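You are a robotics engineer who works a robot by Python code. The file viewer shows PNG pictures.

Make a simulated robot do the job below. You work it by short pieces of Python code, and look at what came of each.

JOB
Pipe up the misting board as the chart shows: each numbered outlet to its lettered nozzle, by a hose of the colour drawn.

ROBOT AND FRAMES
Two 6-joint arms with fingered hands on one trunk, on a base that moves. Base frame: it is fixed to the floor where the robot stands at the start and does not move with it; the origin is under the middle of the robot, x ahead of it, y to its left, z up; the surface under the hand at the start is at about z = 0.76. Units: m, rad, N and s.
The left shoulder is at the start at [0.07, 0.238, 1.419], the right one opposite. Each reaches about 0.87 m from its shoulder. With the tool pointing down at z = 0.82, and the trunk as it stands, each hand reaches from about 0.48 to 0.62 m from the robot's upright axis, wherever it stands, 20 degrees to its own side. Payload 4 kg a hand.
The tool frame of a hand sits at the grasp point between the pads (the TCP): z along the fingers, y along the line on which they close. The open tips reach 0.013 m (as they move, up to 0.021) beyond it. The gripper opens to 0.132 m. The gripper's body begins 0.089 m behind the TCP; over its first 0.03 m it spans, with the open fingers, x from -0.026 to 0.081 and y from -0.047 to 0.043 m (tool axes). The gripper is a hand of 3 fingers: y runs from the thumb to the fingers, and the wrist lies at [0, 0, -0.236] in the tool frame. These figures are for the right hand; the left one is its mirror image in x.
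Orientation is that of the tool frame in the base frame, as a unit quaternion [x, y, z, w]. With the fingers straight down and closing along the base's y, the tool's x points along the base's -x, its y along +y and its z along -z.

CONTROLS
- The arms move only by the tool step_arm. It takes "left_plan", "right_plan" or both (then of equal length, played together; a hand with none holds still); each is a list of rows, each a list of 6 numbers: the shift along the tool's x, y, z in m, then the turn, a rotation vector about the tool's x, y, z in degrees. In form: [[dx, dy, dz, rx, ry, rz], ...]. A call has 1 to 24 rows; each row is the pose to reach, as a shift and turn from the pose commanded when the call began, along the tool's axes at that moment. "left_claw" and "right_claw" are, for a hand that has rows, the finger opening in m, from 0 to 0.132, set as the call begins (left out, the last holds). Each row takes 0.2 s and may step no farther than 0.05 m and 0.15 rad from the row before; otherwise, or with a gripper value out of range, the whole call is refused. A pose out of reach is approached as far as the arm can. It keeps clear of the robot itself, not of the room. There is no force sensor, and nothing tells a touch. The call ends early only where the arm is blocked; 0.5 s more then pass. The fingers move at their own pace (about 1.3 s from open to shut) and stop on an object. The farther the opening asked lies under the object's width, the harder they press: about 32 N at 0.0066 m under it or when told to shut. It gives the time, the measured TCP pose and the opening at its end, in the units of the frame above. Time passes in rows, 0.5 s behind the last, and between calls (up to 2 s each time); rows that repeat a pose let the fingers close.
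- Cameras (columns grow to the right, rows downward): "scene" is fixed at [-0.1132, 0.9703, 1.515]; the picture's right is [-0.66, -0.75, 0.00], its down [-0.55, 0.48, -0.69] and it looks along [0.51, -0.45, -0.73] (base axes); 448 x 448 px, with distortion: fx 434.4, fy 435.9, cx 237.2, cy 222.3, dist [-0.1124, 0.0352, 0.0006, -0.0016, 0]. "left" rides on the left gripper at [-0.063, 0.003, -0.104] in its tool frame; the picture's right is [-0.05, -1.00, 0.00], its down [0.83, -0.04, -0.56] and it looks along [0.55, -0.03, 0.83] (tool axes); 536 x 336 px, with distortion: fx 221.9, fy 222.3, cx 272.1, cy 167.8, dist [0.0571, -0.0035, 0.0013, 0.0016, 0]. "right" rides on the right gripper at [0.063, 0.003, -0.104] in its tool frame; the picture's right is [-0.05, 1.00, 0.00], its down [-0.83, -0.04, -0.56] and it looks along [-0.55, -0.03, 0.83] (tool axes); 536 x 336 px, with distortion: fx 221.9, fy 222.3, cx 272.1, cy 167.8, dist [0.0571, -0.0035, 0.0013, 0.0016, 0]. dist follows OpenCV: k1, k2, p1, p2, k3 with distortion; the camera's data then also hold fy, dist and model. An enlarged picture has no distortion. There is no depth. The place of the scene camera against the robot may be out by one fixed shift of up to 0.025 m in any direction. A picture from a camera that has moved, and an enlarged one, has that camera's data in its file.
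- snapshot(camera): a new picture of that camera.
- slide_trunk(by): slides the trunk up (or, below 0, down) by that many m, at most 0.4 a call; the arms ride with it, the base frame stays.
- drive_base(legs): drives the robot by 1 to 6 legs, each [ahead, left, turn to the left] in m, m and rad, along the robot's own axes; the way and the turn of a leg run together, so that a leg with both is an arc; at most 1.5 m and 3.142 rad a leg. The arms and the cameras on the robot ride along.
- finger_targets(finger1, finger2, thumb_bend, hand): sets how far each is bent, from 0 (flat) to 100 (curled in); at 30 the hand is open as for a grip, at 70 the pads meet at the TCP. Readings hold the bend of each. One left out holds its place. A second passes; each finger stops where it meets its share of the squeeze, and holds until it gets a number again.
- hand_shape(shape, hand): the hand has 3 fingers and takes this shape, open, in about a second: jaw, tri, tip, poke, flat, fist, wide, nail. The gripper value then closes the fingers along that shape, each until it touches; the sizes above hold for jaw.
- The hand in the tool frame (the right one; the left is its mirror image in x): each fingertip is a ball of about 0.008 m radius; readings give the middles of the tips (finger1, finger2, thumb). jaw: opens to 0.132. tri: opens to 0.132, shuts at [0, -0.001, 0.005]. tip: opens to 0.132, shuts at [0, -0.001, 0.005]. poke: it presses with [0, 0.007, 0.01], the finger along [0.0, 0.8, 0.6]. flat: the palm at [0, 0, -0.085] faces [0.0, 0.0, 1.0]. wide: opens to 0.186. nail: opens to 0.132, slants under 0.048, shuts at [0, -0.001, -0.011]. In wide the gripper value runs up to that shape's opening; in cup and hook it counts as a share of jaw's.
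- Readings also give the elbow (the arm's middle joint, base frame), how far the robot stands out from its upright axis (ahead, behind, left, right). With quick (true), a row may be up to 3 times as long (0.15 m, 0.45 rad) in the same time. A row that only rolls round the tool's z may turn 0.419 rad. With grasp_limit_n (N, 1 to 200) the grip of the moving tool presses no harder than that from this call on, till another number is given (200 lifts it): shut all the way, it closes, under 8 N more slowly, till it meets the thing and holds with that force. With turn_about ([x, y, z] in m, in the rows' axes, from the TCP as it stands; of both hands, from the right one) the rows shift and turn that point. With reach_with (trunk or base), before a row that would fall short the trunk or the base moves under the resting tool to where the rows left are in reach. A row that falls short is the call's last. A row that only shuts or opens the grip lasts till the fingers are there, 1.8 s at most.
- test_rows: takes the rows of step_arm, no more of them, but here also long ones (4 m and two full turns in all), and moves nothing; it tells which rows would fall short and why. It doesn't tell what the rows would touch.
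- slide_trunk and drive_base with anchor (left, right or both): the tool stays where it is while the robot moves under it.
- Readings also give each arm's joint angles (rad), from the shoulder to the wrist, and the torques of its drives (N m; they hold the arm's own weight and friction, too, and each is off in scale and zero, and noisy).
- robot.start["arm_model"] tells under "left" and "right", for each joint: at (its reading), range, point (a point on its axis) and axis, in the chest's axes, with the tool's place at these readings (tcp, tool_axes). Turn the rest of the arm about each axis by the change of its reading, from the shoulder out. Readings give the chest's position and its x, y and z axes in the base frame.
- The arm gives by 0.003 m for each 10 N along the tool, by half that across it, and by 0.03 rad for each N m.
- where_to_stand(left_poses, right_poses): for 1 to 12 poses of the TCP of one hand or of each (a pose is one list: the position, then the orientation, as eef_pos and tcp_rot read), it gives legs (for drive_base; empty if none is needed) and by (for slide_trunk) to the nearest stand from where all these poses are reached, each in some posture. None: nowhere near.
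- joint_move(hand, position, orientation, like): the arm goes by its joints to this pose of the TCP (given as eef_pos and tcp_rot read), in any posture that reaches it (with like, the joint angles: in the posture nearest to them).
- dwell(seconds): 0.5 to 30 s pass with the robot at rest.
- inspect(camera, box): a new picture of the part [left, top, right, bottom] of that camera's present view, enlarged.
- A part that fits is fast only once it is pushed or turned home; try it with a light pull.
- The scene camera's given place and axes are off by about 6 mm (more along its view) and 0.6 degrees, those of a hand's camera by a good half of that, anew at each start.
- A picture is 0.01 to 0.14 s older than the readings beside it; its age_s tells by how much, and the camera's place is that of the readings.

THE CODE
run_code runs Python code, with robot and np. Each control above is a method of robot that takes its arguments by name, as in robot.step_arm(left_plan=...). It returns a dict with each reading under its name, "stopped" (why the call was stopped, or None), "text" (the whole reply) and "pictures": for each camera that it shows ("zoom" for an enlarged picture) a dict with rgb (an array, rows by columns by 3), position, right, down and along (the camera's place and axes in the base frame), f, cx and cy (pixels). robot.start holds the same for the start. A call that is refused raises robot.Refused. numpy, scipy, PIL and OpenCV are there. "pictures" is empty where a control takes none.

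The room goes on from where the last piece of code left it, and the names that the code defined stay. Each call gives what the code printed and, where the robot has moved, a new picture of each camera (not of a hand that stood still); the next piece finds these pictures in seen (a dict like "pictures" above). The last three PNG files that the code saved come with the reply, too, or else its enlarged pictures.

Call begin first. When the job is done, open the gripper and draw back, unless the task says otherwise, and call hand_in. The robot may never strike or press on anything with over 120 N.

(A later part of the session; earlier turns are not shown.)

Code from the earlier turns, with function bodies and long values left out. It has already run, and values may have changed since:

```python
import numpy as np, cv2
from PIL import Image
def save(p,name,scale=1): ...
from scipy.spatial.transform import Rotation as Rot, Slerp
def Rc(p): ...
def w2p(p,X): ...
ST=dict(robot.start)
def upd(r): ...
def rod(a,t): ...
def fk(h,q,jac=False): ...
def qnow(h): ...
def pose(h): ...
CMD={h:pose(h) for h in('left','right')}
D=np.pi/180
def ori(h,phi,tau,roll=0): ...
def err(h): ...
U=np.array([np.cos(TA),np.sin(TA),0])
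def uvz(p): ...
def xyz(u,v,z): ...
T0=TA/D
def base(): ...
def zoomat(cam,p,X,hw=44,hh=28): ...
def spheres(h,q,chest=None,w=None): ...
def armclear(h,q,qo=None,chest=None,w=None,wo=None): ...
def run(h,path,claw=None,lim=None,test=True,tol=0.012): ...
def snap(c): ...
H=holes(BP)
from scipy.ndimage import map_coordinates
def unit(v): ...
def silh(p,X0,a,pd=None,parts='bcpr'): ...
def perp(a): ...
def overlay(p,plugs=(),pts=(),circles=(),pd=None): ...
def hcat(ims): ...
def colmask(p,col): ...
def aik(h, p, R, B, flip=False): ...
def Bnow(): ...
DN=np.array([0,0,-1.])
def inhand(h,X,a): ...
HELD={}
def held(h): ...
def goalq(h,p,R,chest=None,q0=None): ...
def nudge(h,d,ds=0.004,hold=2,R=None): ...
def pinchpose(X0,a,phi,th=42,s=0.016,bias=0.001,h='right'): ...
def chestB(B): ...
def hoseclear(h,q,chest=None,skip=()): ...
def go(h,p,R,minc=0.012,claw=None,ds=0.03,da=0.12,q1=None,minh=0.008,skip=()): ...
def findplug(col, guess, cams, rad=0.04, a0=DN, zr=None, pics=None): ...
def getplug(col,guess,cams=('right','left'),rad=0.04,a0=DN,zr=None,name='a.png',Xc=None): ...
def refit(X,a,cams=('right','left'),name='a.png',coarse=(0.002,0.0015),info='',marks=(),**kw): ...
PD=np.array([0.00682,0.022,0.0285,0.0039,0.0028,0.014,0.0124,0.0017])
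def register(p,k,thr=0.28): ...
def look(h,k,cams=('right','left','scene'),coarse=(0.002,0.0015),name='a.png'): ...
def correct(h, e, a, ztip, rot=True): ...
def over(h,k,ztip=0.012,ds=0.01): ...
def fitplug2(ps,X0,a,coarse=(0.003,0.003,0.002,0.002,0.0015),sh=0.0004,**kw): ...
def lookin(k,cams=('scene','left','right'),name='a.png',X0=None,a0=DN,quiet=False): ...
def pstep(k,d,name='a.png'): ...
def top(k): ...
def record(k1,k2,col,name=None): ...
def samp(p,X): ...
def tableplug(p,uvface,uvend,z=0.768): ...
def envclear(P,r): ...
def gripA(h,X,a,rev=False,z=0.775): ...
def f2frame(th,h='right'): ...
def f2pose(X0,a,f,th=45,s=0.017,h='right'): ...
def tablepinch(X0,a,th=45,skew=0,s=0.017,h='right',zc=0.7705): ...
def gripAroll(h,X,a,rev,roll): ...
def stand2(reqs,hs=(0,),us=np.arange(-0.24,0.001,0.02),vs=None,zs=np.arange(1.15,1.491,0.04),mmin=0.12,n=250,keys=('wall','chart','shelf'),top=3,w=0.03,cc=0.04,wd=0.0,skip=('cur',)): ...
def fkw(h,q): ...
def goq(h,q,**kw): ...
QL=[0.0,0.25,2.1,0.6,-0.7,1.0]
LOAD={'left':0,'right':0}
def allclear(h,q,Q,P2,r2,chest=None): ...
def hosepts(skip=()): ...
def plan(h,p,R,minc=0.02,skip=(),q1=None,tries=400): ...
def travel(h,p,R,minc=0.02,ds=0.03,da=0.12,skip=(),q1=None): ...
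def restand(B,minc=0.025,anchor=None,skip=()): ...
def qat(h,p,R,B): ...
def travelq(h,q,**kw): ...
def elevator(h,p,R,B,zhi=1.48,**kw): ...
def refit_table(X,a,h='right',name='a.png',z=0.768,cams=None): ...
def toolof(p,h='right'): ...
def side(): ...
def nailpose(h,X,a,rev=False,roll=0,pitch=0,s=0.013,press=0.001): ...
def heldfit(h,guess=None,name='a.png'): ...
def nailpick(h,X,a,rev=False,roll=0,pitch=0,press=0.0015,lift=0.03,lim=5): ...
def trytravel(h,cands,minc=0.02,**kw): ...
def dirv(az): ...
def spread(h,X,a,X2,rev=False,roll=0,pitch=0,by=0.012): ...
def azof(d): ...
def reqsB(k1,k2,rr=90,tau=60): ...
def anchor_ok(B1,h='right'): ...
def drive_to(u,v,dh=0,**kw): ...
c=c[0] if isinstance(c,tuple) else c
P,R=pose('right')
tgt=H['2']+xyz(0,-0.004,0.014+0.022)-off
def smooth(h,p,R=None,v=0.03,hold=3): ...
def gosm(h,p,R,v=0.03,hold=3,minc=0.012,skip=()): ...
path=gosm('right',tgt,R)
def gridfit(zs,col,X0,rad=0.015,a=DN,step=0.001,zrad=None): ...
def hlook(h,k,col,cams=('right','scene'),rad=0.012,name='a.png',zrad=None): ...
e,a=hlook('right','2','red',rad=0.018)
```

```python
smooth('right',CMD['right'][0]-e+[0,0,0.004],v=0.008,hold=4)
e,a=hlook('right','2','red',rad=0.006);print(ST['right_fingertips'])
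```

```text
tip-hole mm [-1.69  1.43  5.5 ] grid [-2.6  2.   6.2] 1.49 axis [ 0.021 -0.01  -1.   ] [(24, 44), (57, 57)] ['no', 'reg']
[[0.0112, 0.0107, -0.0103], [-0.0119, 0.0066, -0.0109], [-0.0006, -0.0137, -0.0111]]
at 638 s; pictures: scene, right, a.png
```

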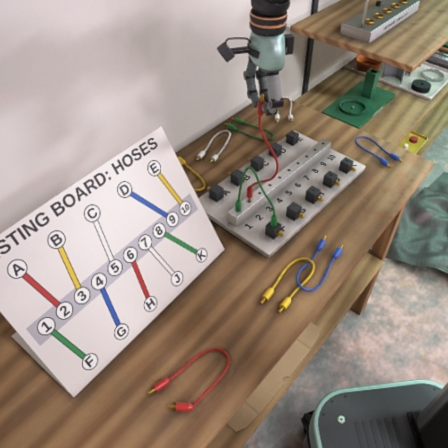

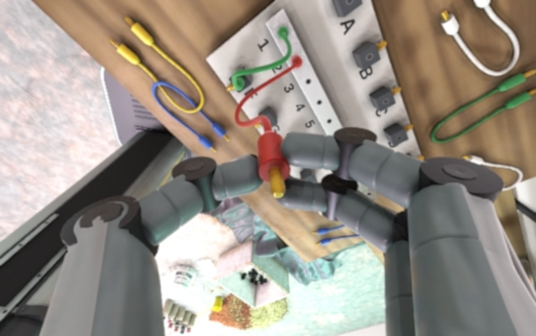

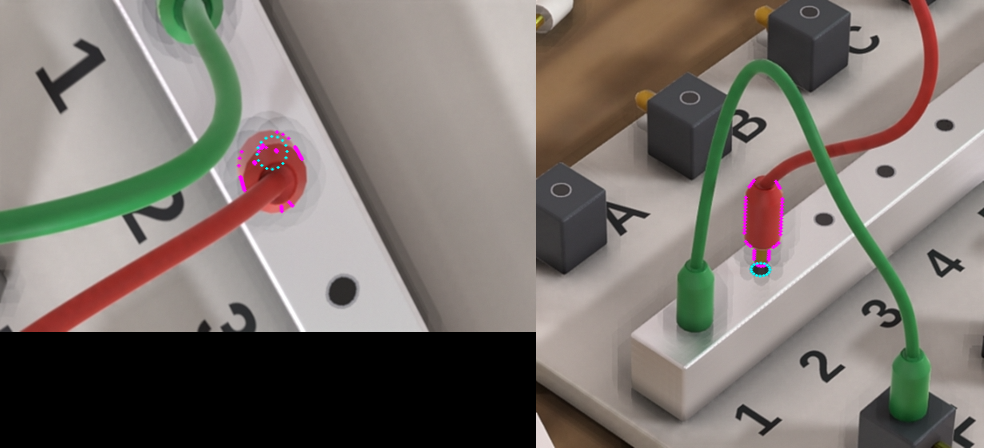

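```python
FREE=lambda:[k for k in H if not any(k in kk for kk in USED)]
USED=[('1','F')]
def reg2(zz,k):
    best=None
    for kk in sorted(FREE(),key=lambda q:np.linalg.norm(H[q]-H[k]))[:3]:
        uv=w2p(zz,H[kk]);Hh,Ww=zz['rgb'].shape[:2]
        if not(15<uv[0]<Ww-15 and 15<uv[1]<Hh-15):continue
        r=register(zz,kk,0.5)
        if r[2]=='reg':return kk+':'+str(r[1])
    return 'no'
def hlook(h,k,col,cams=('right','scene'),rad=0.012,name='a.png',zrad=None):
    X,a=held(h);c=(X-0.028*a+H[k]-[0,0,0.004])/2;zs=[];info=[];dreg=np.zeros(3)
    for cm in cams:
        p=snap(cm);uv=w2p(p,np.array([X-0.031*a,H[k]-[0,0,0.008],X+0.016*a]));hh=max(28,np.ptp(uv[:,1])/2+8,np.ptp(uv[:,0])/3.2+10)
        zz=zoomat(cm,p,c,37 if cm=='scene' else int(hh*1.6),int(hh))
        if zz is not None:
            p0=np.array(zz['position']);info.append(reg2(zz,k));zs.append(zz)
            if cm==h: dreg=zz['position']-p0
    Xg,sc=gridfit(zs,col,X+dreg,rad,zrad=zrad)
    X,a,inl=fitplug2(zs,Xg,DN,coarse=(0.0015,),sh=0.0002);e=X+PD[5]*a-H[k]
    print('tip-hole mm',np.round(uvz(e)*1000,2),'grid',np.round(uvz(Xg+PD[5]*DN-H[k])*1000,1),round(sc,2),'axis',np.round(uvz(a),3),inl[0],info)
    if name: save(hcat([overlay(p,[(X+p['off'],a)],circles=[(H[k],0.0036)]) for p in zs]),name)
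    HELD[h]=inhand(h,X-dreg,a);return e,a
for i in range(3):
    upd(robot.dwell(seconds=0.5));e,a=hlook('right','2','red',rad=0.005)
print(ST['right_fingertips'])
```

```text
tip-hole mm [-1.8   1.04  3.87] grid [-2.1  1.   2.6] 1.47 axis [ 0.016 -0.009 -1.   ] [(26, 44), (57, 57)] ['3:1.1', '2:0.1']
tip-hole mm [-2.07  1.14  3.6 ] grid [-2.8  2.3  4.9] 1.5 axis [ 0.017 -0.01  -1.   ] [(26, 43), (57, 57)] ['3:1.1', '2:0.2']
tip-hole mm [-2.1   1.17  3.61] grid [-2.3  1.4  3.6] 1.51 axis [ 0.015 -0.008 -1.   ] [(25, 44), (57, 57)] ['3:1.1', '2:0.2']
[[0.0112, 0.0107, -0.0103], [-0.0119, 0.0066, -0.0109], [-0.0006, -0.0137, -0.0111]]
at 639 s; pictures: scene, a.png
```

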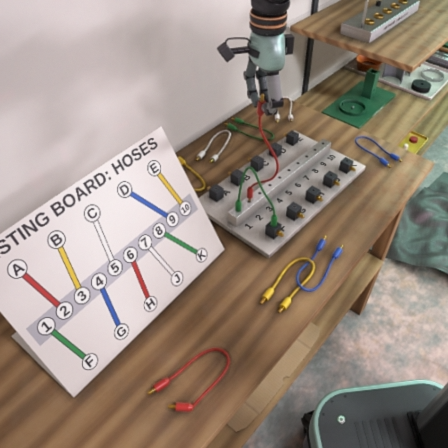

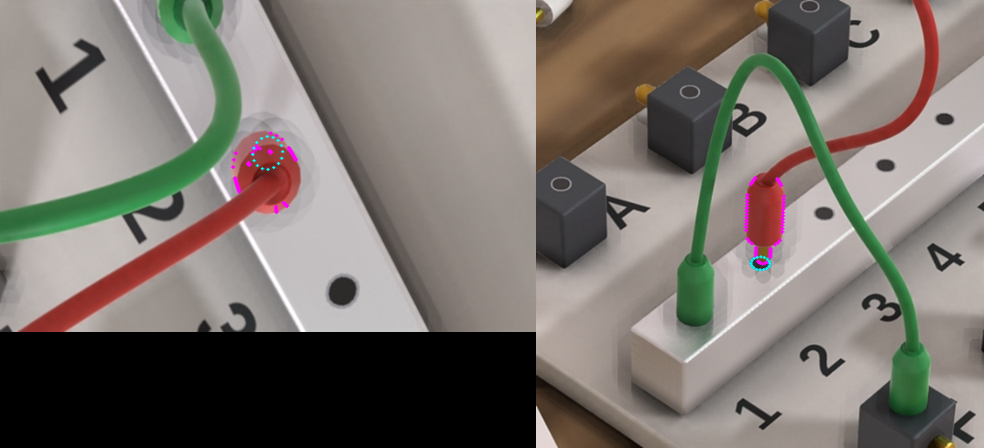

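```python
smooth('right',CMD['right'][0]-e*[0.9,0.9,1]+[0,0,0.003],v=0.002,hold=6)
e,a=hlook('right','2','red',rad=0.004,name='b.png')
if np.linalg.norm(e[:2])<0.0012:
    smooth('right',CMD['right'][0]-e*[0.6,0.6,0]+[0,0,-0.014],v=0.003,hold=3)
    Y,aY,inl=lookin('2',cams=('scene','right'),X0=H['2']+[0,0,0.006])
```

```text
tip-hole mm [-1.86  0.83  2.48] grid [-2.2  1.2  2. ] 1.55 axis [ 0.007 -0.004 -1.   ] [(26, 45), (56, 57)] ['3:1.0', '2:0.3']
at 641 s; pictures: scene, b.png
```

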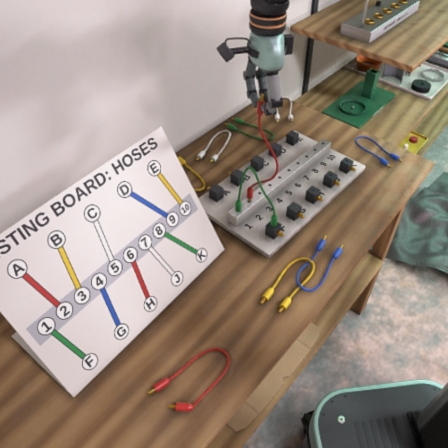

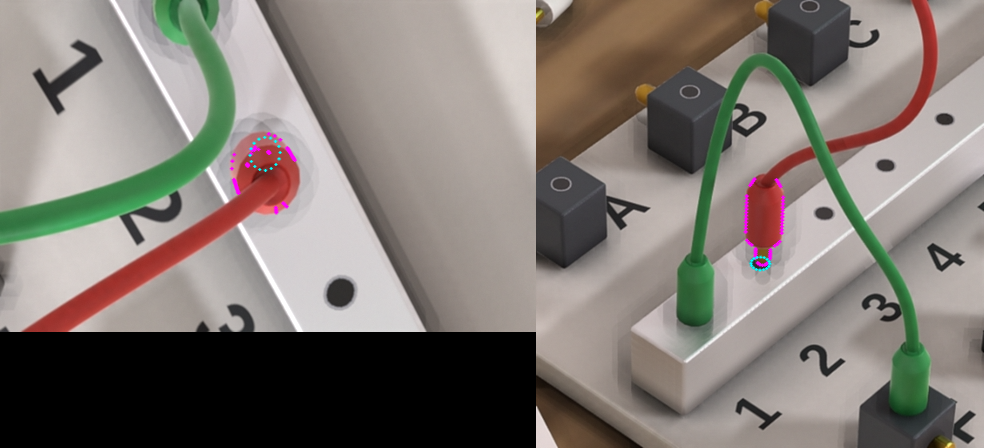

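```python
smooth('right',CMD['right'][0]+xyz(0.0013,-0.0006,0),v=0.002,hold=3)
smooth('right',CMD['right'][0]+[0,0,-0.013],v=0.003,hold=3)
Y,aY,inl=lookin('2',cams=('scene','right'),X0=H['2']+[0,0,0.006]);print(ST['right_fingertips'])
```

```text
face-hole mm [ 2.1 -0.5  8. ] axis [-0.005 -0.075 -0.997] ([(17, 28), (19, 25)], [[0.0, 0.1]])
[[0.0112, 0.0107, -0.0103], [-0.0119, 0.0066, -0.0109], [-0.0006, -0.0137, -0.0111]]
at 645 s; pictures: scene, right, a.png
```

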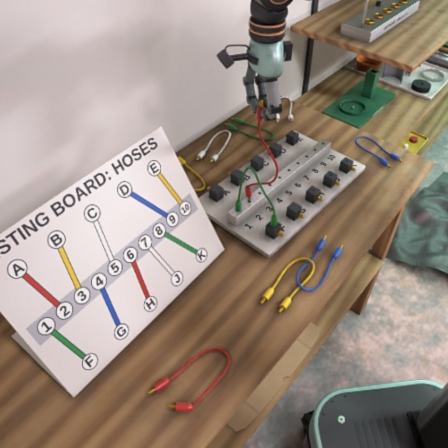

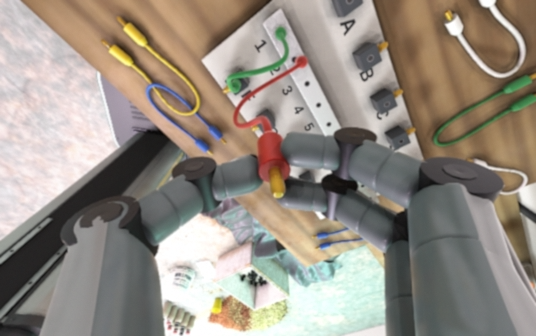

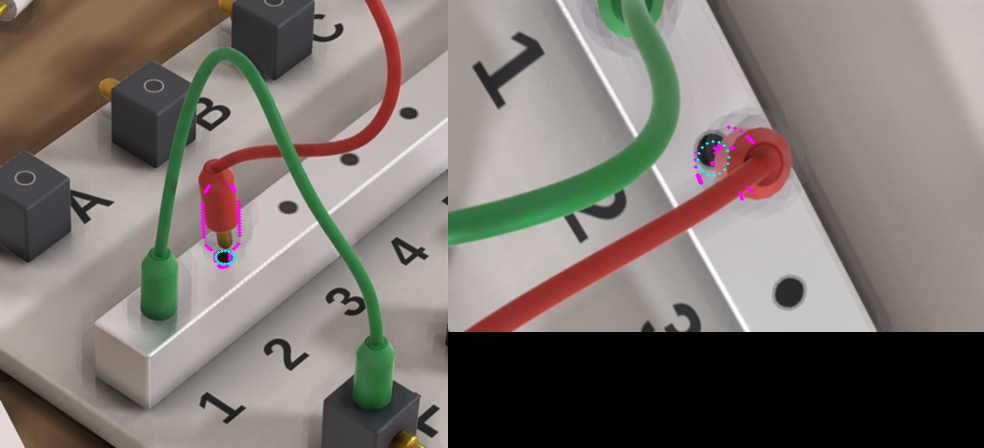

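```python
if 'silh0' not in globals(): silh0=silh
def silh(p,X0,a,pd=None,parts='bcpr'):
    if 'E' not in parts: return silh0(p,X0,a,pd,parts)
    rb,Lc,Lt,rc,rp,Lp,Lh,rt=PD if pd is None else pd
    o=np.array(p['position']);d=o-X0;sc=d@a;dp=d-sc*a
    if not p.get('endon'): return silh0(p,X0,a,pd,parts)
    e1=unit(dp);e2=np.cross(a,e1);P=[];T=[]
    for s,sg in((0,-1),(-Lc,1)):
        for th in np.linspace(-80,80,15):
            nn=sg*np.cos(th*D)*e1+np.sin(th*D)*e2;P.append(X0+a*s+nn*rb);T.append(nn)
    for sg in(1,-1):
        for f in(0.2,0.5,0.8):P.append(X0-a*f*Lc+sg*e2*rb);T.append(sg*e2)
    return np.array(P),np.array(T),np.array(['b']*len(P))
def overlay(p,plugs=(),pts=(),circles=(),pd=None):
    im=p['rgb'].copy()
    for X0,a in plugs:
        for uv in w2p(p,silh(p,X0,a,pd,'bcprE')[0]): cv2.circle(im,(int(uv[0]*16),int(uv[1]*16)),16,(255,0,255),-1,cv2.LINE_AA,4)
    for X in pts:
        uv=w2p(p,X);cv2.drawMarker(im,(int(round(uv[0])),int(round(uv[1]))),(0,255,255),cv2.MARKER_CROSS,9,1)
    for X,r in circles:
        th=np.linspace(0,2*np.pi,16,endpoint=False)
        for uv in w2p(p,X+r*np.stack([np.cos(th),np.sin(th),0*th],1)): cv2.circle(im,(int(uv[0]*16),int(uv[1]*16)),12,(0,255,255),-1,cv2.LINE_AA,4)
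    return im
def crop(p,im,X,r=0.03,sz=330):
    uv=w2p(p,X);k=int(r*p['f']/((X-p['position'])@p['along']));return cv2.resize(cv2.getRectSubPix(im,(2*k,2*k),(float(uv[0]),float(uv[1]))),(sz,sz),interpolation=cv2.INTER_CUBIC)
def hlook(h,k,col,cams=('right','scene'),rad=0.012,name='a.png',zrad=None,X=None,a=None):
    if X is None: X,a=held(h)
    if a is None or a@DN<0.9:a=DN
    c=(X-0.028*a+H[k]-[0,0,0.004])/2;zs=[];info=[];dreg=np.zeros(3)
    for cm in cams:
        p=snap(cm);uv=w2p(p,np.array([X-0.031*a,H[k]-[0,0,0.008],X+0.016*a]));hh=max(28,np.ptp(uv[:,1])/2+8,np.ptp(uv[:,0])/3.2+10)
        zz=zoomat(cm,p,c,37 if cm=='scene' else int(hh*1.6),int(hh))
        if zz is not None:
            p0=np.array(zz['position']);info.append(reg2(zz,k));zs.append(zz);zz['endon']=abs(unit(X-p0)@a)>0.93
            if cm==h: dreg=zz['position']-p0
    Xg,sc=gridfit(zs,col,X+dreg,rad,a=a,zrad=zrad)
    X,a,inl=fitplug2(zs,Xg,a,coarse=(0.002,0.0015),sh=0.0002,parts='bcprE');e=X+PD[5]*a-H[k]
    print('tip-hole mm',np.round(uvz(e)*1000,2),'grid',np.round(uvz(Xg+PD[5]*DN-H[k])*1000,1),round(sc,2),'axis',np.round(uvz(a),3),inl[0],info)
    if name: save(hcat([crop(p,overlay(p,[(X+p['off'],a)],circles=[(H[k],0.0036)]),X-0.006*a) for p in zs]),name)
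    HELD[h]=inhand(h,X-dreg,a);return e,a
e,a=hlook('right','2','red',rad=0.008,X=H['2']+xyz(0.004,-0.002,0.014))
print(np.round(uvz(err('right')[0])*1000,1),err('right')[1])
```

```text
tip-hole mm [ 6.82 -9.25 -4.65] grid [ 7.2 -6.5 -3.7] 1.12 axis [-0.08  -0.091 -0.993] [(17, 30), (55, 55)] ['2:2.0', '2:0.3']
[ 2.9  1.9 -0. ] [0.1014 0.4755 0.0003]
at 645 s; pictures: a.png
```

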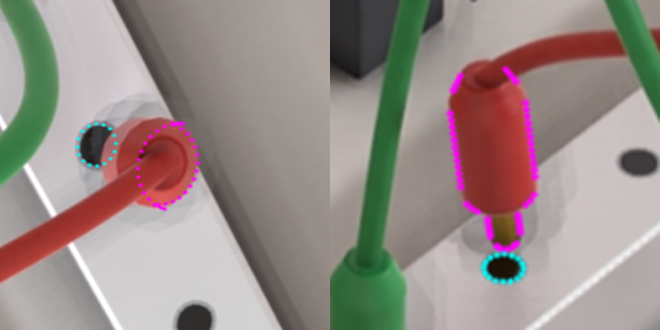

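```python
print(ST['right_joint angles'],ST['chest position'],base())
smooth('right',CMD['right'][0]+[0,0,0.016],v=0.004,hold=5)
print(np.round(uvz(err('right')[0])*1000,1),err('right')[1],ST['right_joint angles'],ST['chest position'])
e,a=hlook('right','2','red',rad=0.007,X=H['2']+xyz(0,0,0.019));print(ST['right_fingertips'])
```

```text
[-0.22, 0.998, 0.0, 1.99, 0.96, -1.585, 1.702] [-0.1615, 0.4211, 1.4817] (np.float64(-0.10233061570669402), np.float64(0.4443260234209661), 45.04237072667964)
[ 3.4  1.7 -0.6] [0.1014 0.4755 0.0003] [-0.216, 1.052, 0.0, 2.016, 1.012, -1.583, 1.737] [-0.1614, 0.4211, 1.4817]
tip-hole mm [-0.12  0.24  5.51] grid [-0.3  0.4  5.2] 1.55 axis [ 0.007 -0.015 -1.   ] [(24, 28), (57, 57)] ['3:0.9', '2:0.2']
[[0.0112, 0.0107, -0.0103], [-0.0119, 0.0066, -0.0109], [-0.0006, -0.0137, -0.0111]]
at 648 s; pictures: scene, right, a.png
```

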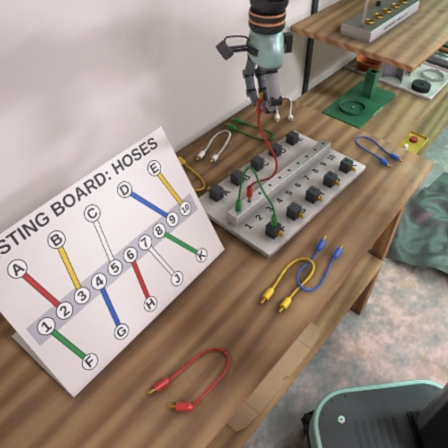

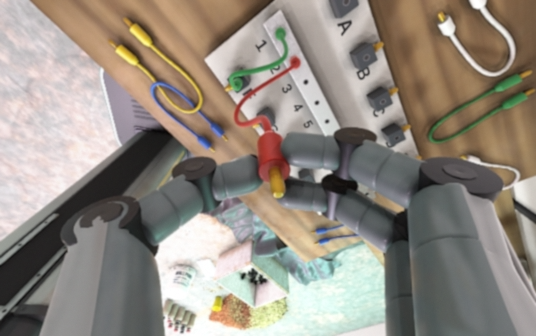

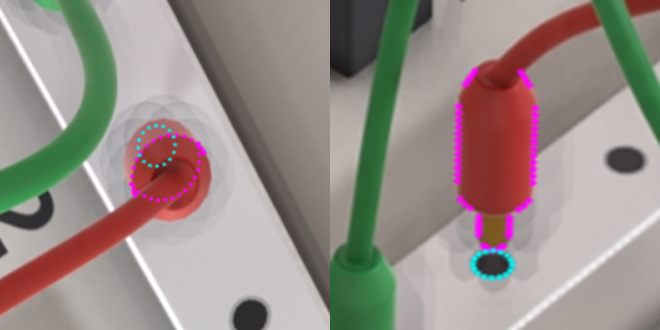

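```python
def silh(p,X0,a,pd=None,parts='bcpr'):
    if 'E' not in parts or not p.get('endon'): return silh0(p,X0,a,pd,parts)
    rb,Lc,Lt,rc,rp,Lp,Lh,rt=PD if pd is None else pd
    o=np.array(p['position']);d=o-X0;sc=d@a;dp=d-sc*a;e1=unit(dp);e2=np.cross(a,e1);P=[];T=[]
    for s,sg in((0,1),(-Lc,-1)):
        for th in np.linspace(-80,80,15):
            nn=sg*np.cos(th*D)*e1+np.sin(th*D)*e2;P.append(X0+a*s+nn*rb);T.append(nn)
    for sg in(1,-1):
        for f in(0.2,0.5,0.8):P.append(X0-a*f*Lc+sg*e2*rb);T.append(sg*e2)
    return np.array(P),np.array(T),np.array(['b']*len(P))
e,a=hlook('right','2','red',rad=0.005)
```

```text
tip-hole mm [-0.35  0.53  5.71] grid [-0.2  0.5  5.5] 1.58 axis [ 0.002 -0.008 -1.   ] [(34, 34), (57, 57)] ['3:0.9', '2:0.2']
at 648 s; pictures: a.png
```

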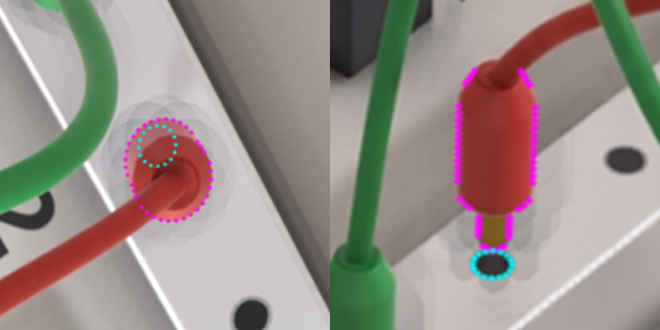

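```python
def lift(dz):
    z0=ST['chest position'][2];r=upd(robot.slide_trunk(by=float(dz)));d=ST['chest position'][2]-z0
    for h in CMD: CMD[h]=(CMD[h][0]+[0,0,dz],CMD[h][1])
    return round(d,4)
print(lift(-0.004));e,a=hlook('right','2','red',rad=0.004,name='b.png')
print(lift(-0.010));e,a=hlook('right','2','red',rad=0.006);print(ST['right_fingertips'])
```

```text
-0.0032
tip-hole mm [0.61 0.21 2.39] grid [0.8 0.3 1.9] 1.5 axis [ 0.008 -0.006 -1.   ] [(33, 34), (57, 57)] ['3:0.8', '2:0.3']
-0.0092
tip-hole mm [-4.43 -2.27 -0.1 ] grid [ 1.3 -6.1 -3.5] 1.21 axis [-0.169  0.067 -0.983] [(33, 33), (56, 56)] ['3:0.5', '2:0.5']
[[0.0112, 0.0107, -0.0103], [-0.0119, 0.0066, -0.0109], [-0.0006, -0.0137, -0.0111]]
at 650 s; pictures: scene, right, left, b.png, a.png
```

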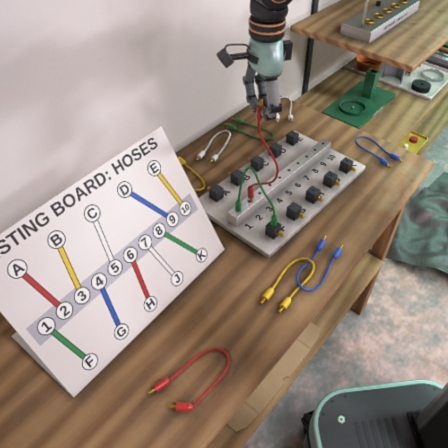

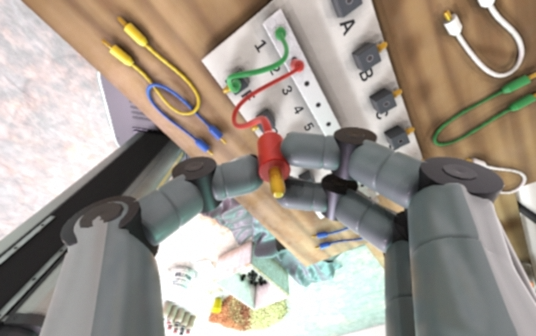

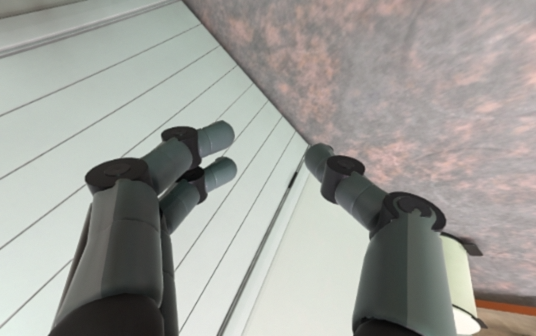

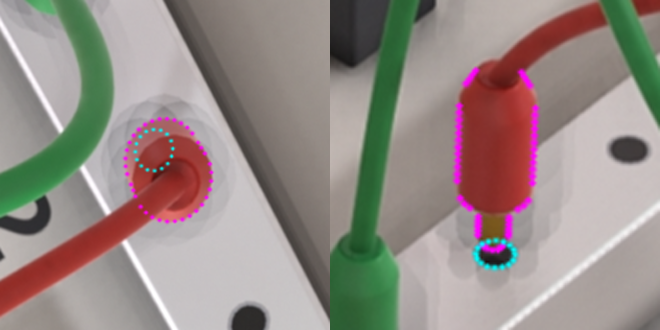

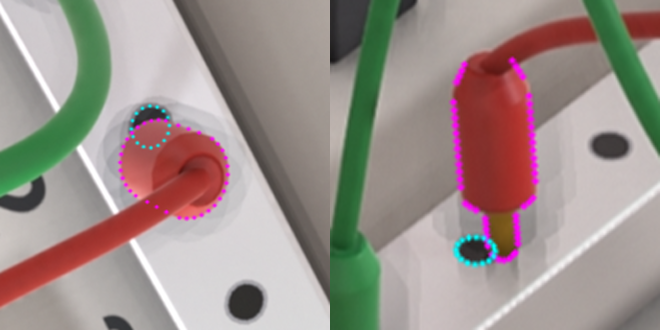

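```python
lift(0.012);upd(robot.dwell(seconds=1.0))
e,a=hlook('right','2','red',rad=0.006,X=H['2']+[0,0,0.018],a=DN,name=None);ims=[]
for i in range(6):
    nudge('right',-e*[0.8,0.8,0]*(e[2]>0.0008)+[0,0,-0.0015],ds=0.0008,hold=3)
    e,a=hlook('right','2','red',rad=0.004,name='a.png');ims.append(np.array(Image.open('a.png'))[40:,360:630])
    if np.linalg.norm(e[:2])>0.003:break
save(hcat(ims),'a.png')
```

```text
tip-hole mm [-0.61  0.1   3.97] grid [-0.5  0.2  4. ] 1.52 axis [ 0.005 -0.009 -1.   ] [(34, 34), (57, 57)] ['3:0.5', '2:0.2']
tip-hole mm [-0.57  0.26  4.  ] grid [-0.9 -0.   4.1] 1.5 axis [ 0.003 -0.007 -1.   ] [(34, 34), (57, 57)] ['3:0.6', '2:0.2']
tip-hole mm [-0.52  0.24  3.94] grid [-1.   0.3  4.6] 1.49 axis [ 0.004 -0.008 -1.   ] [(34, 34), (56, 57)] ['3:0.7', '2:0.2']
tip-hole mm [ 1.57  0.24 -0.51] grid [ 1.4  0.6 -0.2] 1.51 axis [ 0.001 -0.003 -1.   ] [(34, 34), (54, 57)] ['3:1.2', '2:0.4']
tip-hole mm [ 1.75  0.79 -2.24] grid [-0.3  0.3 -1.2] 1.36 axis [ 0.058  0.051 -0.997] [(17, 23), (54, 57)] ['3:1.0', '2:0.4']
tip-hole mm [ 2.73 -1.15  4.47] grid [ 3.5 -0.5  0.2] 0.7 axis [ 0.004 -0.035 -0.999] [(12, 23), (57, 57)] ['2:0.2', '2:0.3']
tip-hole mm [ 6.08 -4.8  -0.37] grid [ 5.5 -4.   0.8] 1.4 axis [ 0.007 -0.028 -1.   ] [(33, 33), (56, 56)] ['2:1.3', '2:0.3']
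at 664 s; pictures: scene, right, left, a.png
```

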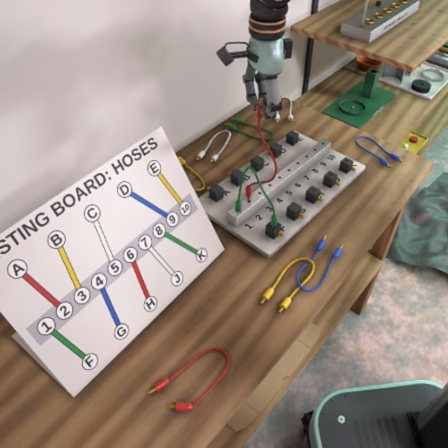

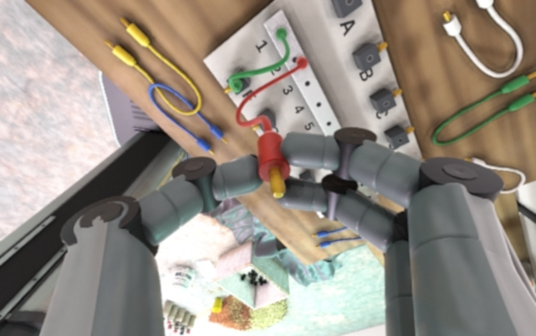

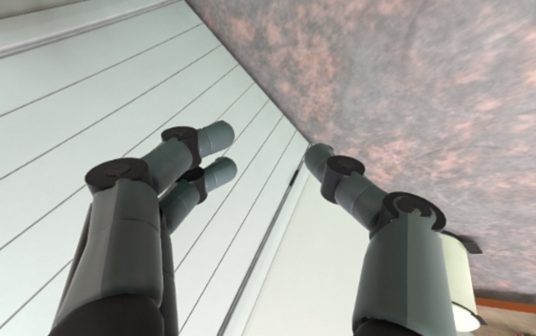

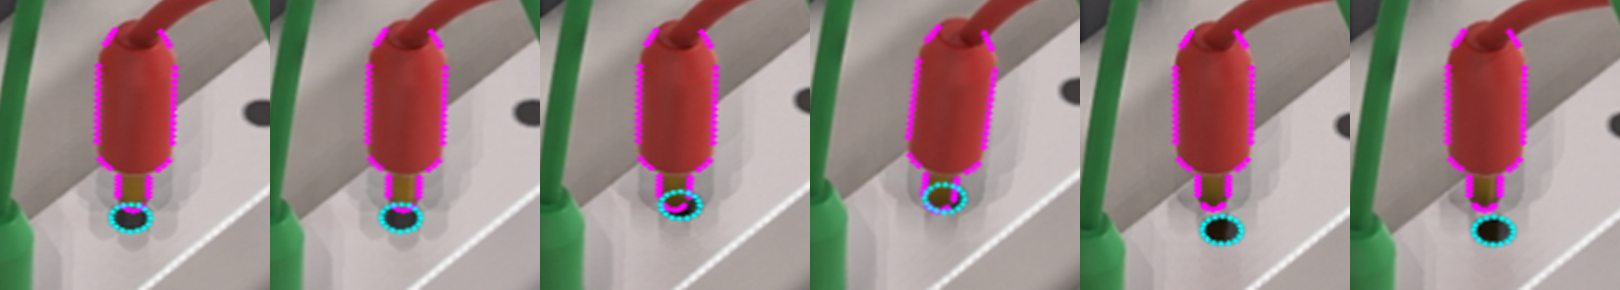

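```python
smooth('right',CMD['right'][0]+xyz(0.01,-0.03,0.04),v=0.02,hold=1)
def Lring(tau,cam):   # leaning from the left, tool x along u; cam=+1: camera on the far side
    for r in(90,-90):
        R=ori('left',T0-90,tau,r)
        if (-R[:,0]@U)*cam>0:return R
def breq(k1,k2,tau,cam,phi=78,flip=False):
    m=(H[k1]+H[k2])/2;RL=Lring(tau,cam)
    return [('right',*pinchpose(H[k1],DN,T0+phi,45),flip),('right',*pinchpose(H[k2],DN,T0+phi,45),flip),('left',m+[0,0,0.14],RL,False),('left',m+xyz(0,-0.03,0.19),RL,False)]
for tau in(20,30,40):
  for cam in(1,-1):
    o=stand2(breq('2','A',tau,cam),hs=(-10,0,10),us=np.arange(-0.14,-0.01,0.02),vs=np.arange(0.3,0.56,0.02),top=1)
    print(tau,cam,np.round(uvz(Lring(tau,cam)[:,1]),2),[(np.round(x[0],2),x[1],x[2],np.round(x[3],2)) for x in o], [np.round(aik('left',*breq('2','A',tau,cam)[2][1:3],x[0])[0],2) for x in o])
```

```text
Traceback (most recent call last):
  File "code148", line 1, in <module>
    smooth('right',CMD['right'][0]+xyz(0.01,-0.03,0.04),v=0.02,hold=1)
    ~~~~~~^^^^^^^^^^^^^^^^^^^^^^^^^^^^^^^^^^^^^^^^^^^^^^^^^^^^^^^^^^^^
  File "code135", line 4, in smooth
    path=[(p0+(p-p0)*t,Rot.from_rotvec(rv*t).as_matrix()@R0) for t in s];return run(h,path+[path[-1]]*hold)
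                                                                                ~~~^^^^^^^^^^^^^^^^^^^^^^^^
  File "code23", line 11, in run
    if t: raise RuntimeError('test: '+t[:300])
          ^^^^^^^^^^^^^^^^^^^^^^^^^^^^^^^^^^^^
RuntimeError: test: row 4, 5, 6 (row 4: the arm can't take that pose from this posture; short by 0.009 m and 0.0 rad; the last pose is in reach with the trunk moved by -0.35 m; with reach_with the robot looks for a place from which the rows are in reach)
at 664 s; pictures: scene
```

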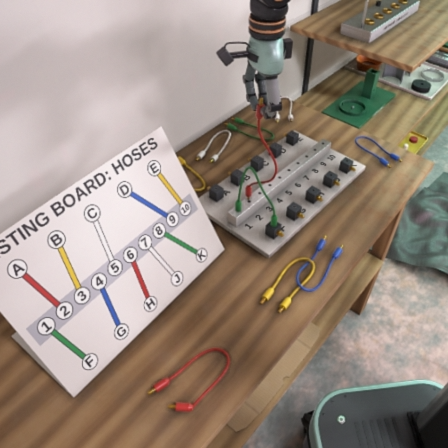

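```python
P,R=CMD['right']
for d in((0.0,0,0.02),(0.03,0,0.04),(0.05,0,0.04)):print(aik('right',P+xyz(*d),R,Bnow()))
smooth('right',P+xyz(0.0,0,0.02),v=0.02,hold=0);smooth('right',P+xyz(0.05,0,0.04),v=0.02,hold=1)
def Lring(tau,cam):   # leaning from the left, tool x along u; cam=+1: camera on the far side
    for r in(90,-90):
        R=ori('left',T0-90,tau,r)
        if (-R[:,0]@U)*cam>0:return R
def breq(k1,k2,tau,cam,phi=78,flip=False):
    m=(H[k1]+H[k2])/2;RL=Lring(tau,cam)
    return [('right',*pinchpose(H[k1],DN,T0+phi,45),flip),('right',*pinchpose(H[k2],DN,T0+phi,45),flip),('left',m+[0,0,0.14],RL,False),('left',m+xyz(0,-0.03,0.19),RL,False)]
for tau in(20,30,40):
  for cam in(1,-1):
    o=stand2(breq('2','A',tau,cam),hs=(-10,0,10),us=np.arange(-0.14,-0.01,0.02),vs=np.arange(0.3,0.56,0.02),top=1)
    print(tau,cam,np.round(uvz(Lring(tau,cam)[:,1]),2),[(np.round(x[0],2),x[1],x[2],np.round(x[3],2)) for x in o], [np.round(aik('left',*breq('2','A',tau,cam)[2][1:3],x[0])[0],2) for x in o])
```

```text
(array([[-0.2687,  1.177 ,  2.0493,  1.0952, -1.5041,  1.792 ]]), array([0.273]))
(array([[-0.1693,  1.1782,  1.9726,  1.1381, -1.5614,  1.7211]]), array([0.2718]))
(array([[-0.0913,  1.109 ,  1.8973,  1.097 , -1.6244,  1.6426]]), array([0.341]))
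20 1 [ 0.    0.94 -0.34] [] []
20 -1 [ 0.   -0.94  0.34] [] []
30 1 [ 0.    0.87 -0.5 ] [(array([-0.12,  0.44,  0.  ,  1.15]), 0.15, {'wall': 0.178, 'chart': 0.037, 'shelf': 0.332, 'hose': 0.013, 'arm': 0.082}, array([ 0.62, -0.07,  1.33,  0.72, -1.7 , -2.21]))] [array([[ 1.14, -0.29,  0.84,  0.4 , -1.83,  1.96]])]
30 -1 [ 0.   -0.87  0.5 ] [(array([-0.12,  0.44,  0.  ,  1.15]), 0.15, {'wall': 0.178, 'chart': 0.041, 'shelf': 0.332, 'hose': 0.013, 'arm': 0.082}, array([ 0.62, -0.07,  1.33,  0.72, -1.7 , -2.21]))] [array([[ 1.14, -0.29,  0.84,  0.4 , -1.83, -1.18]])]
40 1 [ 0.    0.77 -0.64] [(array([-0.1 ,  0.34, 10.  ,  1.23]), 0.21, {'wall': 0.178, 'chart': 0.023, 'shelf': 0.325, 'hose': 0.012, 'arm': 0.119}, array([ 0.4 , -0.08,  1.42,  0.65, -1.5 , -2.18]))] [array([[ 1.04, -0.24,  0.71,  0.58, -1.71,  1.7 ]])]
40 -1 [ 0.   -0.77  0.64] [(array([-0.1 ,  0.34, 10.  ,  1.23]), 0.21, {'wall': 0.178, 'chart': 0.032, 'shelf': 0.325, 'hose': 0.012, 'arm': 0.119}, array([ 0.4 , -0.08,  1.42,  0.65, -1.5 , -2.18]))] [array([[ 1.04, -0.24,  0.71,  0.58, -1.71, -1.44]])]
at 667 s; pictures: scene, right
```

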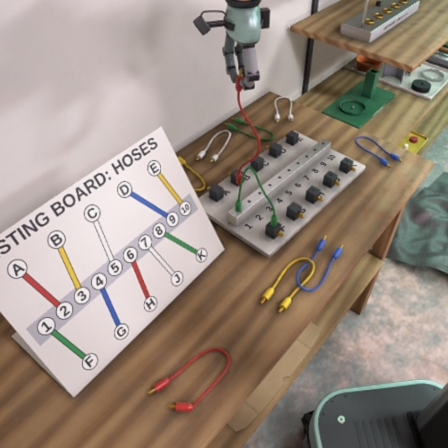

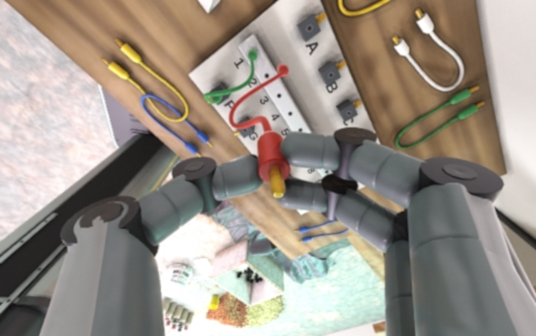

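```python
def pairclear(qL,qR,B,wL=0.06,wR=0.01):
    ch=chestB(B);P,r=spheres('left',qL,ch,wL);P2,r2=spheres('right',qR,ch,wR)
    return min(float((np.linalg.norm(P[:,None]-P2[None],axis=2)-r[:,None]-r2[None]).min()),min(envclear(P,r).values()),min(envclear(P2,r2).values()))
def hand_search(B0,zs=(1.3,1.36,1.42),dz=0.115,top=4,cam=1,gz=1.04,gvs=(-0.06,-0.03,0,0.03)):
    out=[];f=dirv(B0[2]);l=dirv(B0[2]+90)
    for z in zs:
      B=np.r_[B0[:3],z]
      for fw in(0.46,0.52,0.58):
        for y in gvs:
          G=xyz(B[0],B[1],gz)+fw*f+y*l
          for tR in(20,30,40):
            RR=ori('right',T0+B[2]+90,tR);qR,mR=aik('right',G+[0,0,dz],RR,B);qR2,mR2=aik('right',G+cam*0.075*f+[0,0,0.02]-0.015*l,RR,B)
            if min(mR[0],mR2[0])<0.12:continue
            for pL in(-50,-65,-80):
              for tL in(60,75):
                RL=ori('left',T0+B[2]+pL,tL);pl_=G+0.03*RL[:,2];qL,mL=aik('left',pl_,RL,B)
                RL2=Lring(45,cam);qL2,mL2=aik('left',G+0.02*RL2[:,2],RL2,B);m=min(mL[0],mR[0],mR2[0],mL2[0])
                if m<0.12:continue
                c=pairclear(qL[0],qR[0],B);c2=pairclear(qL2[0],qR2[0],B,0.0)
                out.append((min(m,0.3)*0.1+min(c,c2,0.04),z,fw,y,tR,pL,tL,round(m,2),round(c,3),round(c2,3)))
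    out.sort(reverse=True);return out[:top]
Bb=np.array([-0.1,0.34,10,1.23])
for cam in(1,-1):
    for o in hand_search(Bb,cam=cam):print(cam,np.round(o,3))
```

```text
at 667 s; pictures: none, as the robot has not moved
```

```python
B=np.r_[Bb[:3],1.42];f=dirv(10);l=dirv(100)
for fw in(0.46,0.56):
  for y in(-0.09,-0.03):
    G=xyz(B[0],B[1],1.04)+fw*f+y*l
    for tR in(20,40):
        RR=ori('right',T0+100,tR);q,m=aik('right',G+[0,0,0.115],RR,B);print('R',fw,y,tR,np.round(q[0],2),np.round(m,2))
    for pL in(-50,-80):
        RL=ori('left',T0+10+pL,70);q,m=aik('left',G+0.03*RL[:,2],RL,B);print('  L',pL,np.round(q[0],2),np.round(m,2))
```

```text
R 0.46 -0.09 20 [ 0.45 -0.31  1.99  0.1  -2.41  0.21] [-0.41]
R 0.46 -0.09 40 [ 0.38  0.02  1.98  0.89 -2.14  0.58] [-0.14]
  L -50 [-0.3  -0.69  1.79  0.58 -1.    0.07] [-1.69]
  L -80 [ 0.03 -0.41  1.58  0.81 -1.42  0.09] [-0.83]
R 0.46 -0.03 20 [ 0.43 -0.56  1.93 -0.23 -2.32  0.07] [-1.15]
R 0.46 -0.03 40 [ 0.37 -0.25  1.97  0.58 -2.19  0.46] [-0.28]
  L -50 [-0.28 -0.49  1.88  0.7  -1.05  0.2 ] [-1.08]
  L -80 [ 0.03 -0.24  1.64  0.97 -1.46  0.14] [-0.32]
R 0.56 -0.09 20 [ 0.7  -0.19  1.55  0.25 -2.21  0.28] [-0.21]
R 0.56 -0.09 40 [ 0.63  0.01  1.55  0.81 -2.02  0.42] [-0.02]
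  L -50 [ 0.07 -0.49  1.47  0.63 -0.88  0.29] [-1.09]
  L -80 [ 0.39 -0.29  1.14  0.95 -1.28  0.08] [-0.38]
R 0.56 -0.03 20 [ 0.71 -0.35  1.49  0.1  -2.15  0.28] [-0.22]
R 0.56 -0.03 40 [ 0.63 -0.16  1.53  0.64 -2.01  0.42] [-0.01]
  L -50 [ 0.06 -0.35  1.57  0.74 -0.95  0.34] [-0.65]
  L -80 [ 0.36 -0.17  1.22  1.05 -1.36  0.09] [-0.04]
at 667 s; pictures: none, as the robot has not moved
```

```python
def hand_search(B0,zs=(1.24,1.3,1.36,1.42),dz=0.115,top=3,cam=1,gz=1.03,gvs=(-0.06,-0.03,0,0.03,0.06),mm=0.1):
    out=[];f=dirv(B0[2]);l=dirv(B0[2]+90)
    for z in zs:
      B=np.r_[B0[:3],z]
      for fw in(0.5,0.55,0.6,0.65):
        for y in gvs:
          G=xyz(B[0],B[1],gz)+fw*f+y*l;Ls=[];Rs=[]
          for pL in(-45,-60,-75,-90):
            for tL in(55,70):
                RL=ori('left',T0+B[2]+pL,tL);qL,mL=aik('left',G+0.03*RL[:,2],RL,B)
                RL2=RL@rod([0,0,1],90*D);RL2=RL2 if (-RL2[:,0]@f)*cam>0 else RL@rod([0,0,1],-90*D);qL2,mL2=aik('left',G+0.025*RL2[:,2],RL2,B)
                if min(mL[0],mL2[0])>mm:Ls.append((min(mL[0],mL2[0]),pL,tL,qL[0],qL2[0],-RL2[:,0]))
          if not Ls:continue
          for pR in(45,60,75,90):
            for tR in(35,50,65):
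                RR=ori('right',T0+B[2]+pR,tR);qR,mR=aik('right',G+[0,0,dz],RR,B)
                if mR[0]<mm:continue
                for mL,pL,tL,qL,qL2,cx in Ls:
                    qR2,mR2=aik('right',G+0.075*cx+[0,0,0.02]-0.01*l,RR,B);m=min(mL,mR[0],mR2[0])
                    if m<mm:continue
                    c=pairclear(qL,qR[0],B);c2=pairclear(qL2,qR2[0],B,0.0)
                    out.append((min(m,0.3)*0.1+min(c,c2,0.035),z,fw,y,pR,tR,pL,tL,round(m,2),round(c,3),round(c2,3)))
    out.sort(reverse=True);return out[:top]
for cam in(1,-1):
    for o in hand_search(Bb,cam=cam):print(cam,np.round(o,3))
```

```text
1 [  0.044   1.42    0.55    0.     90.     65.    -90.     70.      0.23    0.024   0.021]
1 [  0.042   1.36    0.55    0.03   90.     65.    -90.     70.      0.21    0.024   0.021]
1 [  0.041   1.36    0.55    0.     90.     65.    -90.     70.      0.21    0.024   0.021]
-1 [  0.051   1.36    0.65   -0.03   90.     65.    -75.     70.      0.3     0.021   0.023]
-1 [  0.051   1.36    0.6    -0.03   75.     65.    -90.     70.      0.34    0.021   0.021]
-1 [  0.051   1.24    0.65   -0.06   75.     65.    -90.     70.      0.32    0.021   0.021]
at 667 s; pictures: none, as the robot has not moved
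```

```python
def hand_search(B0,zs=(1.24,1.3,1.36,1.42,1.48),dz=0.145,top=4,cam=1,gz=0.99,gvs=(-0.06,-0.03,0,0.03,0.06),mm=0.1,tRs=(25,35,45,55)):
    out=[];f=dirv(B0[2]);l=dirv(B0[2]+90)
    for z in zs:
      B=np.r_[B0[:3],z]
      for fw in(0.5,0.55,0.6,0.65):
        for y in gvs:
          G=xyz(B[0],B[1],gz)+fw*f+y*l;Ls=[];Rs=[]
          for pL in(-60,-75,-90):
            for tL in(55,70):
                RL=ori('left',T0+B[2]+pL,tL);qL,mL=aik('left',G+0.03*RL[:,2],RL,B)
                RL2=RL@rod([0,0,1],90*D);RL2=RL2 if (-RL2[:,0]@f)*cam>0 else RL@rod([0,0,1],-90*D);qL2,mL2=aik('left',G+0.025*RL2[:,2],RL2,B)
                if min(mL[0],mL2[0])>mm:Ls.append((min(mL[0],mL2[0]),pL,tL,qL[0],qL2[0],-RL2[:,0]))
          if not Ls:continue
          for pR in(45,60,75,90):
            for tR in tRs:
                RR=ori('right',T0+B[2]+pR,tR);qR,mR=aik('right',G+[0,0,dz],RR,B)
                if mR[0]<mm:continue
                for mL,pL,tL,qL,qL2,cx in Ls:
                    qR2,mR2=aik('right',G+0.09*cx+[0,0,-0.02]-0.04*l,RR,B);m=min(mL,mR[0],mR2[0])
                    if m<mm:continue
                    c=pairclear(qL,qR[0],B);c2=pairclear(qL2,qR2[0],B,0.0)
                    out.append((min(m,0.25)*0.1+min(c,c2,0.03)-tR*2e-4,z,fw,y,pR,tR,pL,tL,round(m,2),round(c,3),round(c2,3),*uvz(G)[:2]))
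    out.sort(reverse=True);return out[:top]
for cam in(1,-1):
    for o in hand_search(Bb,cam=cam):print(cam,np.round(o,3))
```

```text
1 [  0.037   1.42    0.55   -0.03   75.     55.    -90.     70.      0.22    0.041   0.026   0.447   0.406]
1 [  0.034   1.3     0.6     0.     75.     55.    -90.     70.      0.19    0.041   0.026   0.491   0.444]
1 [  0.033   1.3     0.6    -0.03   75.     55.    -90.     70.      0.18    0.041   0.026   0.496   0.415]
1 [  0.032   1.24    0.65   -0.06   60.     55.    -90.     55.      0.25    0.02    0.018   0.551   0.394]
-1 [  0.044   1.48    0.6     0.03   90.     55.    -60.     70.      0.26    0.036   0.061   0.486   0.474]
-1 [  0.044   1.42    0.6     0.03   90.     55.    -75.     70.      0.28    0.032   0.046   0.486   0.474]
-1 [  0.044   1.42    0.6     0.     90.     55.    -75.     70.      0.26    0.04    0.046   0.491   0.444]
-1 [  0.044   1.36    0.6     0.     75.     55.    -90.     70.      0.27    0.041   0.038   0.491   0.444]
at 667 s; pictures: none, as the robot has not moved
```

```python
Bh=np.array([-0.1,0.14,10,1.42]);G=xyz(Bh[0],Bh[1],0.99)+0.6*dirv(10)
RR=ori('right',T0+100,55);PR=G+[0,0,0.145]
def along(h,p,R,B0,B1,n=8):
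    q,m=aik(h,p,R,B0+(B1-B0)*np.linspace(0,1,n)[:,None],False);return np.round(m,2)
print(along('right',PR,RR,Bnow(),np.r_[Bh[:3],1.48]))
Bm=np.array([-0.1,0.36,30,1.48]);P,R=CMD['right'];print(uvz(P),along('right',P,R,Bnow(),Bm),along('right',PR,RR,Bm,np.r_[Bh[:3],1.48]))
def simpath(h,q0,q1,B0,B1,n=8):
    return np.round([uvz((lambda c,A,p:c+A@p)(*chestB(B0+(B1-B0)*t),fk(h,q0+(q1-q0)*t)[0])) for t in np.linspace(0,1,n)],3)
q1=aik('right',PR,RR,Bnow())[0][0];print(q1);print(simpath('right',qnow('right'),q1,Bnow(),Bnow()))
```

```text
[-9.   -9.   -9.    0.47  0.5   0.38  0.33  0.36]
[0.5057 0.4011 1.1012] [ 0.34  0.17  0.05 -0.02 -0.06 -0.07 -0.07 -0.05] [0.33 0.56 0.5  0.41 0.35 0.33 0.33 0.36]
[-1.1366  1.5708  1.3569 -2.916  -0.977  -0.9847]
[[0.507 0.405 1.101]
 [0.616 0.281 1.099]
 [0.695 0.199 1.172]
 [0.734 0.203 1.264]
 [0.724 0.278 1.308]
 [0.665 0.365 1.267]
 [0.572 0.39  1.159]
 [0.477 0.32  1.041]]
at 667 s; pictures: none, as the robot has not moved
```

```python
lift(0.005);restand(Bm,minc=0.0)
path=gosm('right',PR,RR,v=0.035,hold=1);print(np.round([uvz(x[0]) for x in path[::3]],3))
assert min(x[0][2] for x in path)>1.085
run('right',path);print(ST['right_fingertips'])
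restand(Bh,anchor='right');print(uvz(pose('right')[0]),ST['right_fingertips'])
```

```text
Traceback (most recent call last):
  File "code155", line 1, in <module>
    lift(0.005);restand(Bm,minc=0.0)
                ~~~~~~~^^^^^^^^^^^^^
  File "code89", line 53, in restand
    if d and min(d.values())<minc: raise RuntimeError(f'restand clearance {fmt({k:v for k,v in d.items() if v<0.06})}')
                                   ^^^^^^^^^^^^^^^^^^^^^^^^^^^^^^^^^^^^^^^^^^^^^^^^^^^^^^^^^^^^^^^^^^^^^^^^^^^^^^^^^^^^
RuntimeError: restand clearance {'rightload': -0.005}
at 669 s; pictures: scene, right, left
```

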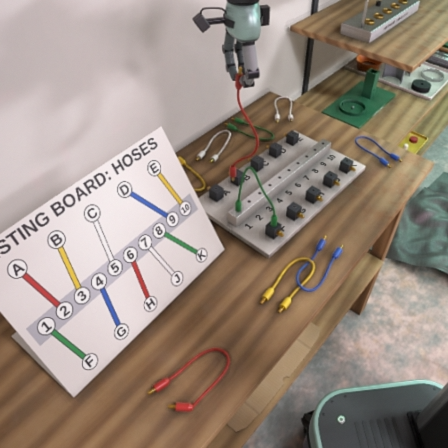

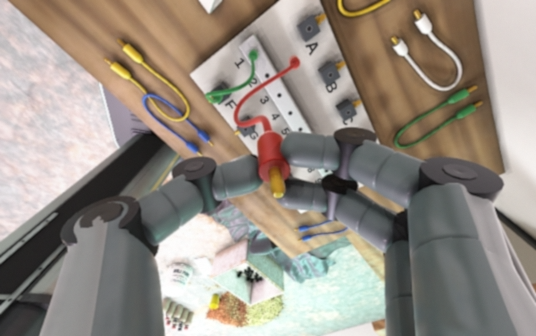

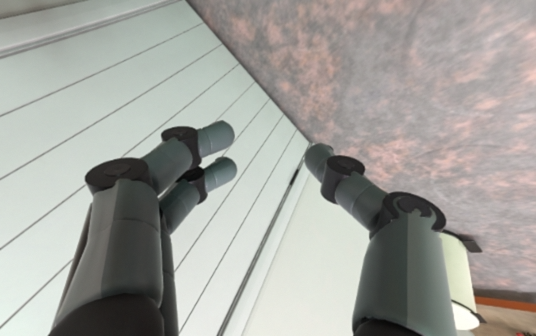

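```python
LOAD['right']=0.275;restand(Bm,minc=0.0)
path=gosm('right',PR,RR,v=0.035,hold=1);print(np.round([uvz(x[0]) for x in path[::3]],3))
assert min(x[0][2] for x in path)>1.085
run('right',path);print(ST['right_fingertips'])
restand(Bh,anchor='right');print(uvz(pose('right')[0]),ST['right_fingertips'])
```

```text
Traceback (most recent call last):
  File "code156", line 1, in <module>
    LOAD['right']=0.275;restand(Bm,minc=0.0)
                        ~~~~~~~^^^^^^^^^^^^^
  File "code89", line 53, in restand
    if d and min(d.values())<minc: raise RuntimeError(f'restand clearance {fmt({k:v for k,v in d.items() if v<0.06})}')
                                   ^^^^^^^^^^^^^^^^^^^^^^^^^^^^^^^^^^^^^^^^^^^^^^^^^^^^^^^^^^^^^^^^^^^^^^^^^^^^^^^^^^^^
RuntimeError: restand clearance {'rightload': -0.002}
at 669 s; pictures: none, as the robot has not moved
```

```python
restand(Bm,minc=-0.01)
path=gosm('right',PR,RR,v=0.035,hold=1);print(np.round([uvz(x[0]) for x in path[::3]],3))
assert min(x[0][2] for x in path)>1.085
run('right',path);print(ST['right_fingertips'])
restand(Bh,anchor='right');print(uvz(pose('right')[0]),ST['right_fingertips'])
```

```text
base [-0.1029  0.3533 30.1455] None
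[[0.479 0.158 1.104]
 [0.475 0.164 1.1  ]
 [0.467 0.178 1.095]
 [0.46  0.196 1.094]
 [0.458 0.215 1.099]
 [0.464 0.231 1.11 ]
 [0.476 0.24  1.122]
 [0.487 0.244 1.132]
 [0.491 0.244 1.135]]
[[0.0112, 0.0107, -0.0103], [-0.0119, 0.0066, -0.0109], [-0.0006, -0.0137, -0.0111]]
Traceback (most recent call last):
  File "code157", line 5, in <module>
    restand(Bh,anchor='right');print(uvz(pose('right')[0]),ST['right_fingertips'])
    ~~~~~~~^^^^^^^^^^^^^^^^^^^
  File "code89", line 53, in restand
    if d and min(d.values())<minc: raise RuntimeError(f'restand clearance {fmt({k:v for k,v in d.items() if v<0.06})}')
                                   ^^^^^^^^^^^^^^^^^^^^^^^^^^^^^^^^^^^^^^^^^^^^^^^^^^^^^^^^^^^^^^^^^^^^^^^^^^^^^^^^^^^^
RuntimeError: restand clearance {'lefttable': -0.011}
at 678 s; pictures: scene, right, left
```

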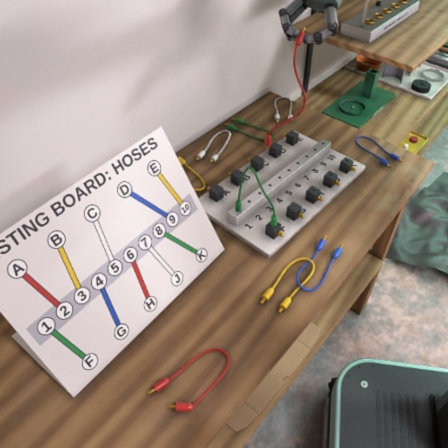

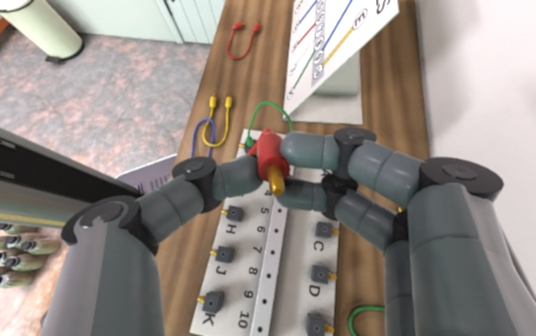

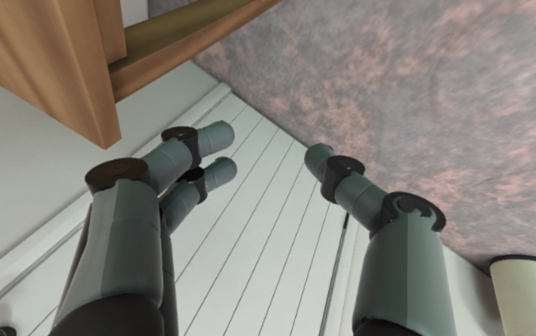

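```python
travelq('left',np.array(QL),ds=0.045,da=0.14)
restand(Bh,anchor='right');print(uvz(pose('right')[0]),ST['right_fingertips'])
```

```text
base [-0.0928  0.1413 10.3211] None
trunk [-0.1114, 0.1277, 1.424] None
[0.4935 0.2468 1.1344] [[0.0112, 0.0107, -0.0103], [-0.0119, 0.0066, -0.0109], [-0.0006, -0.0137, -0.0111]]
at 690 s; pictures: scene, left
```

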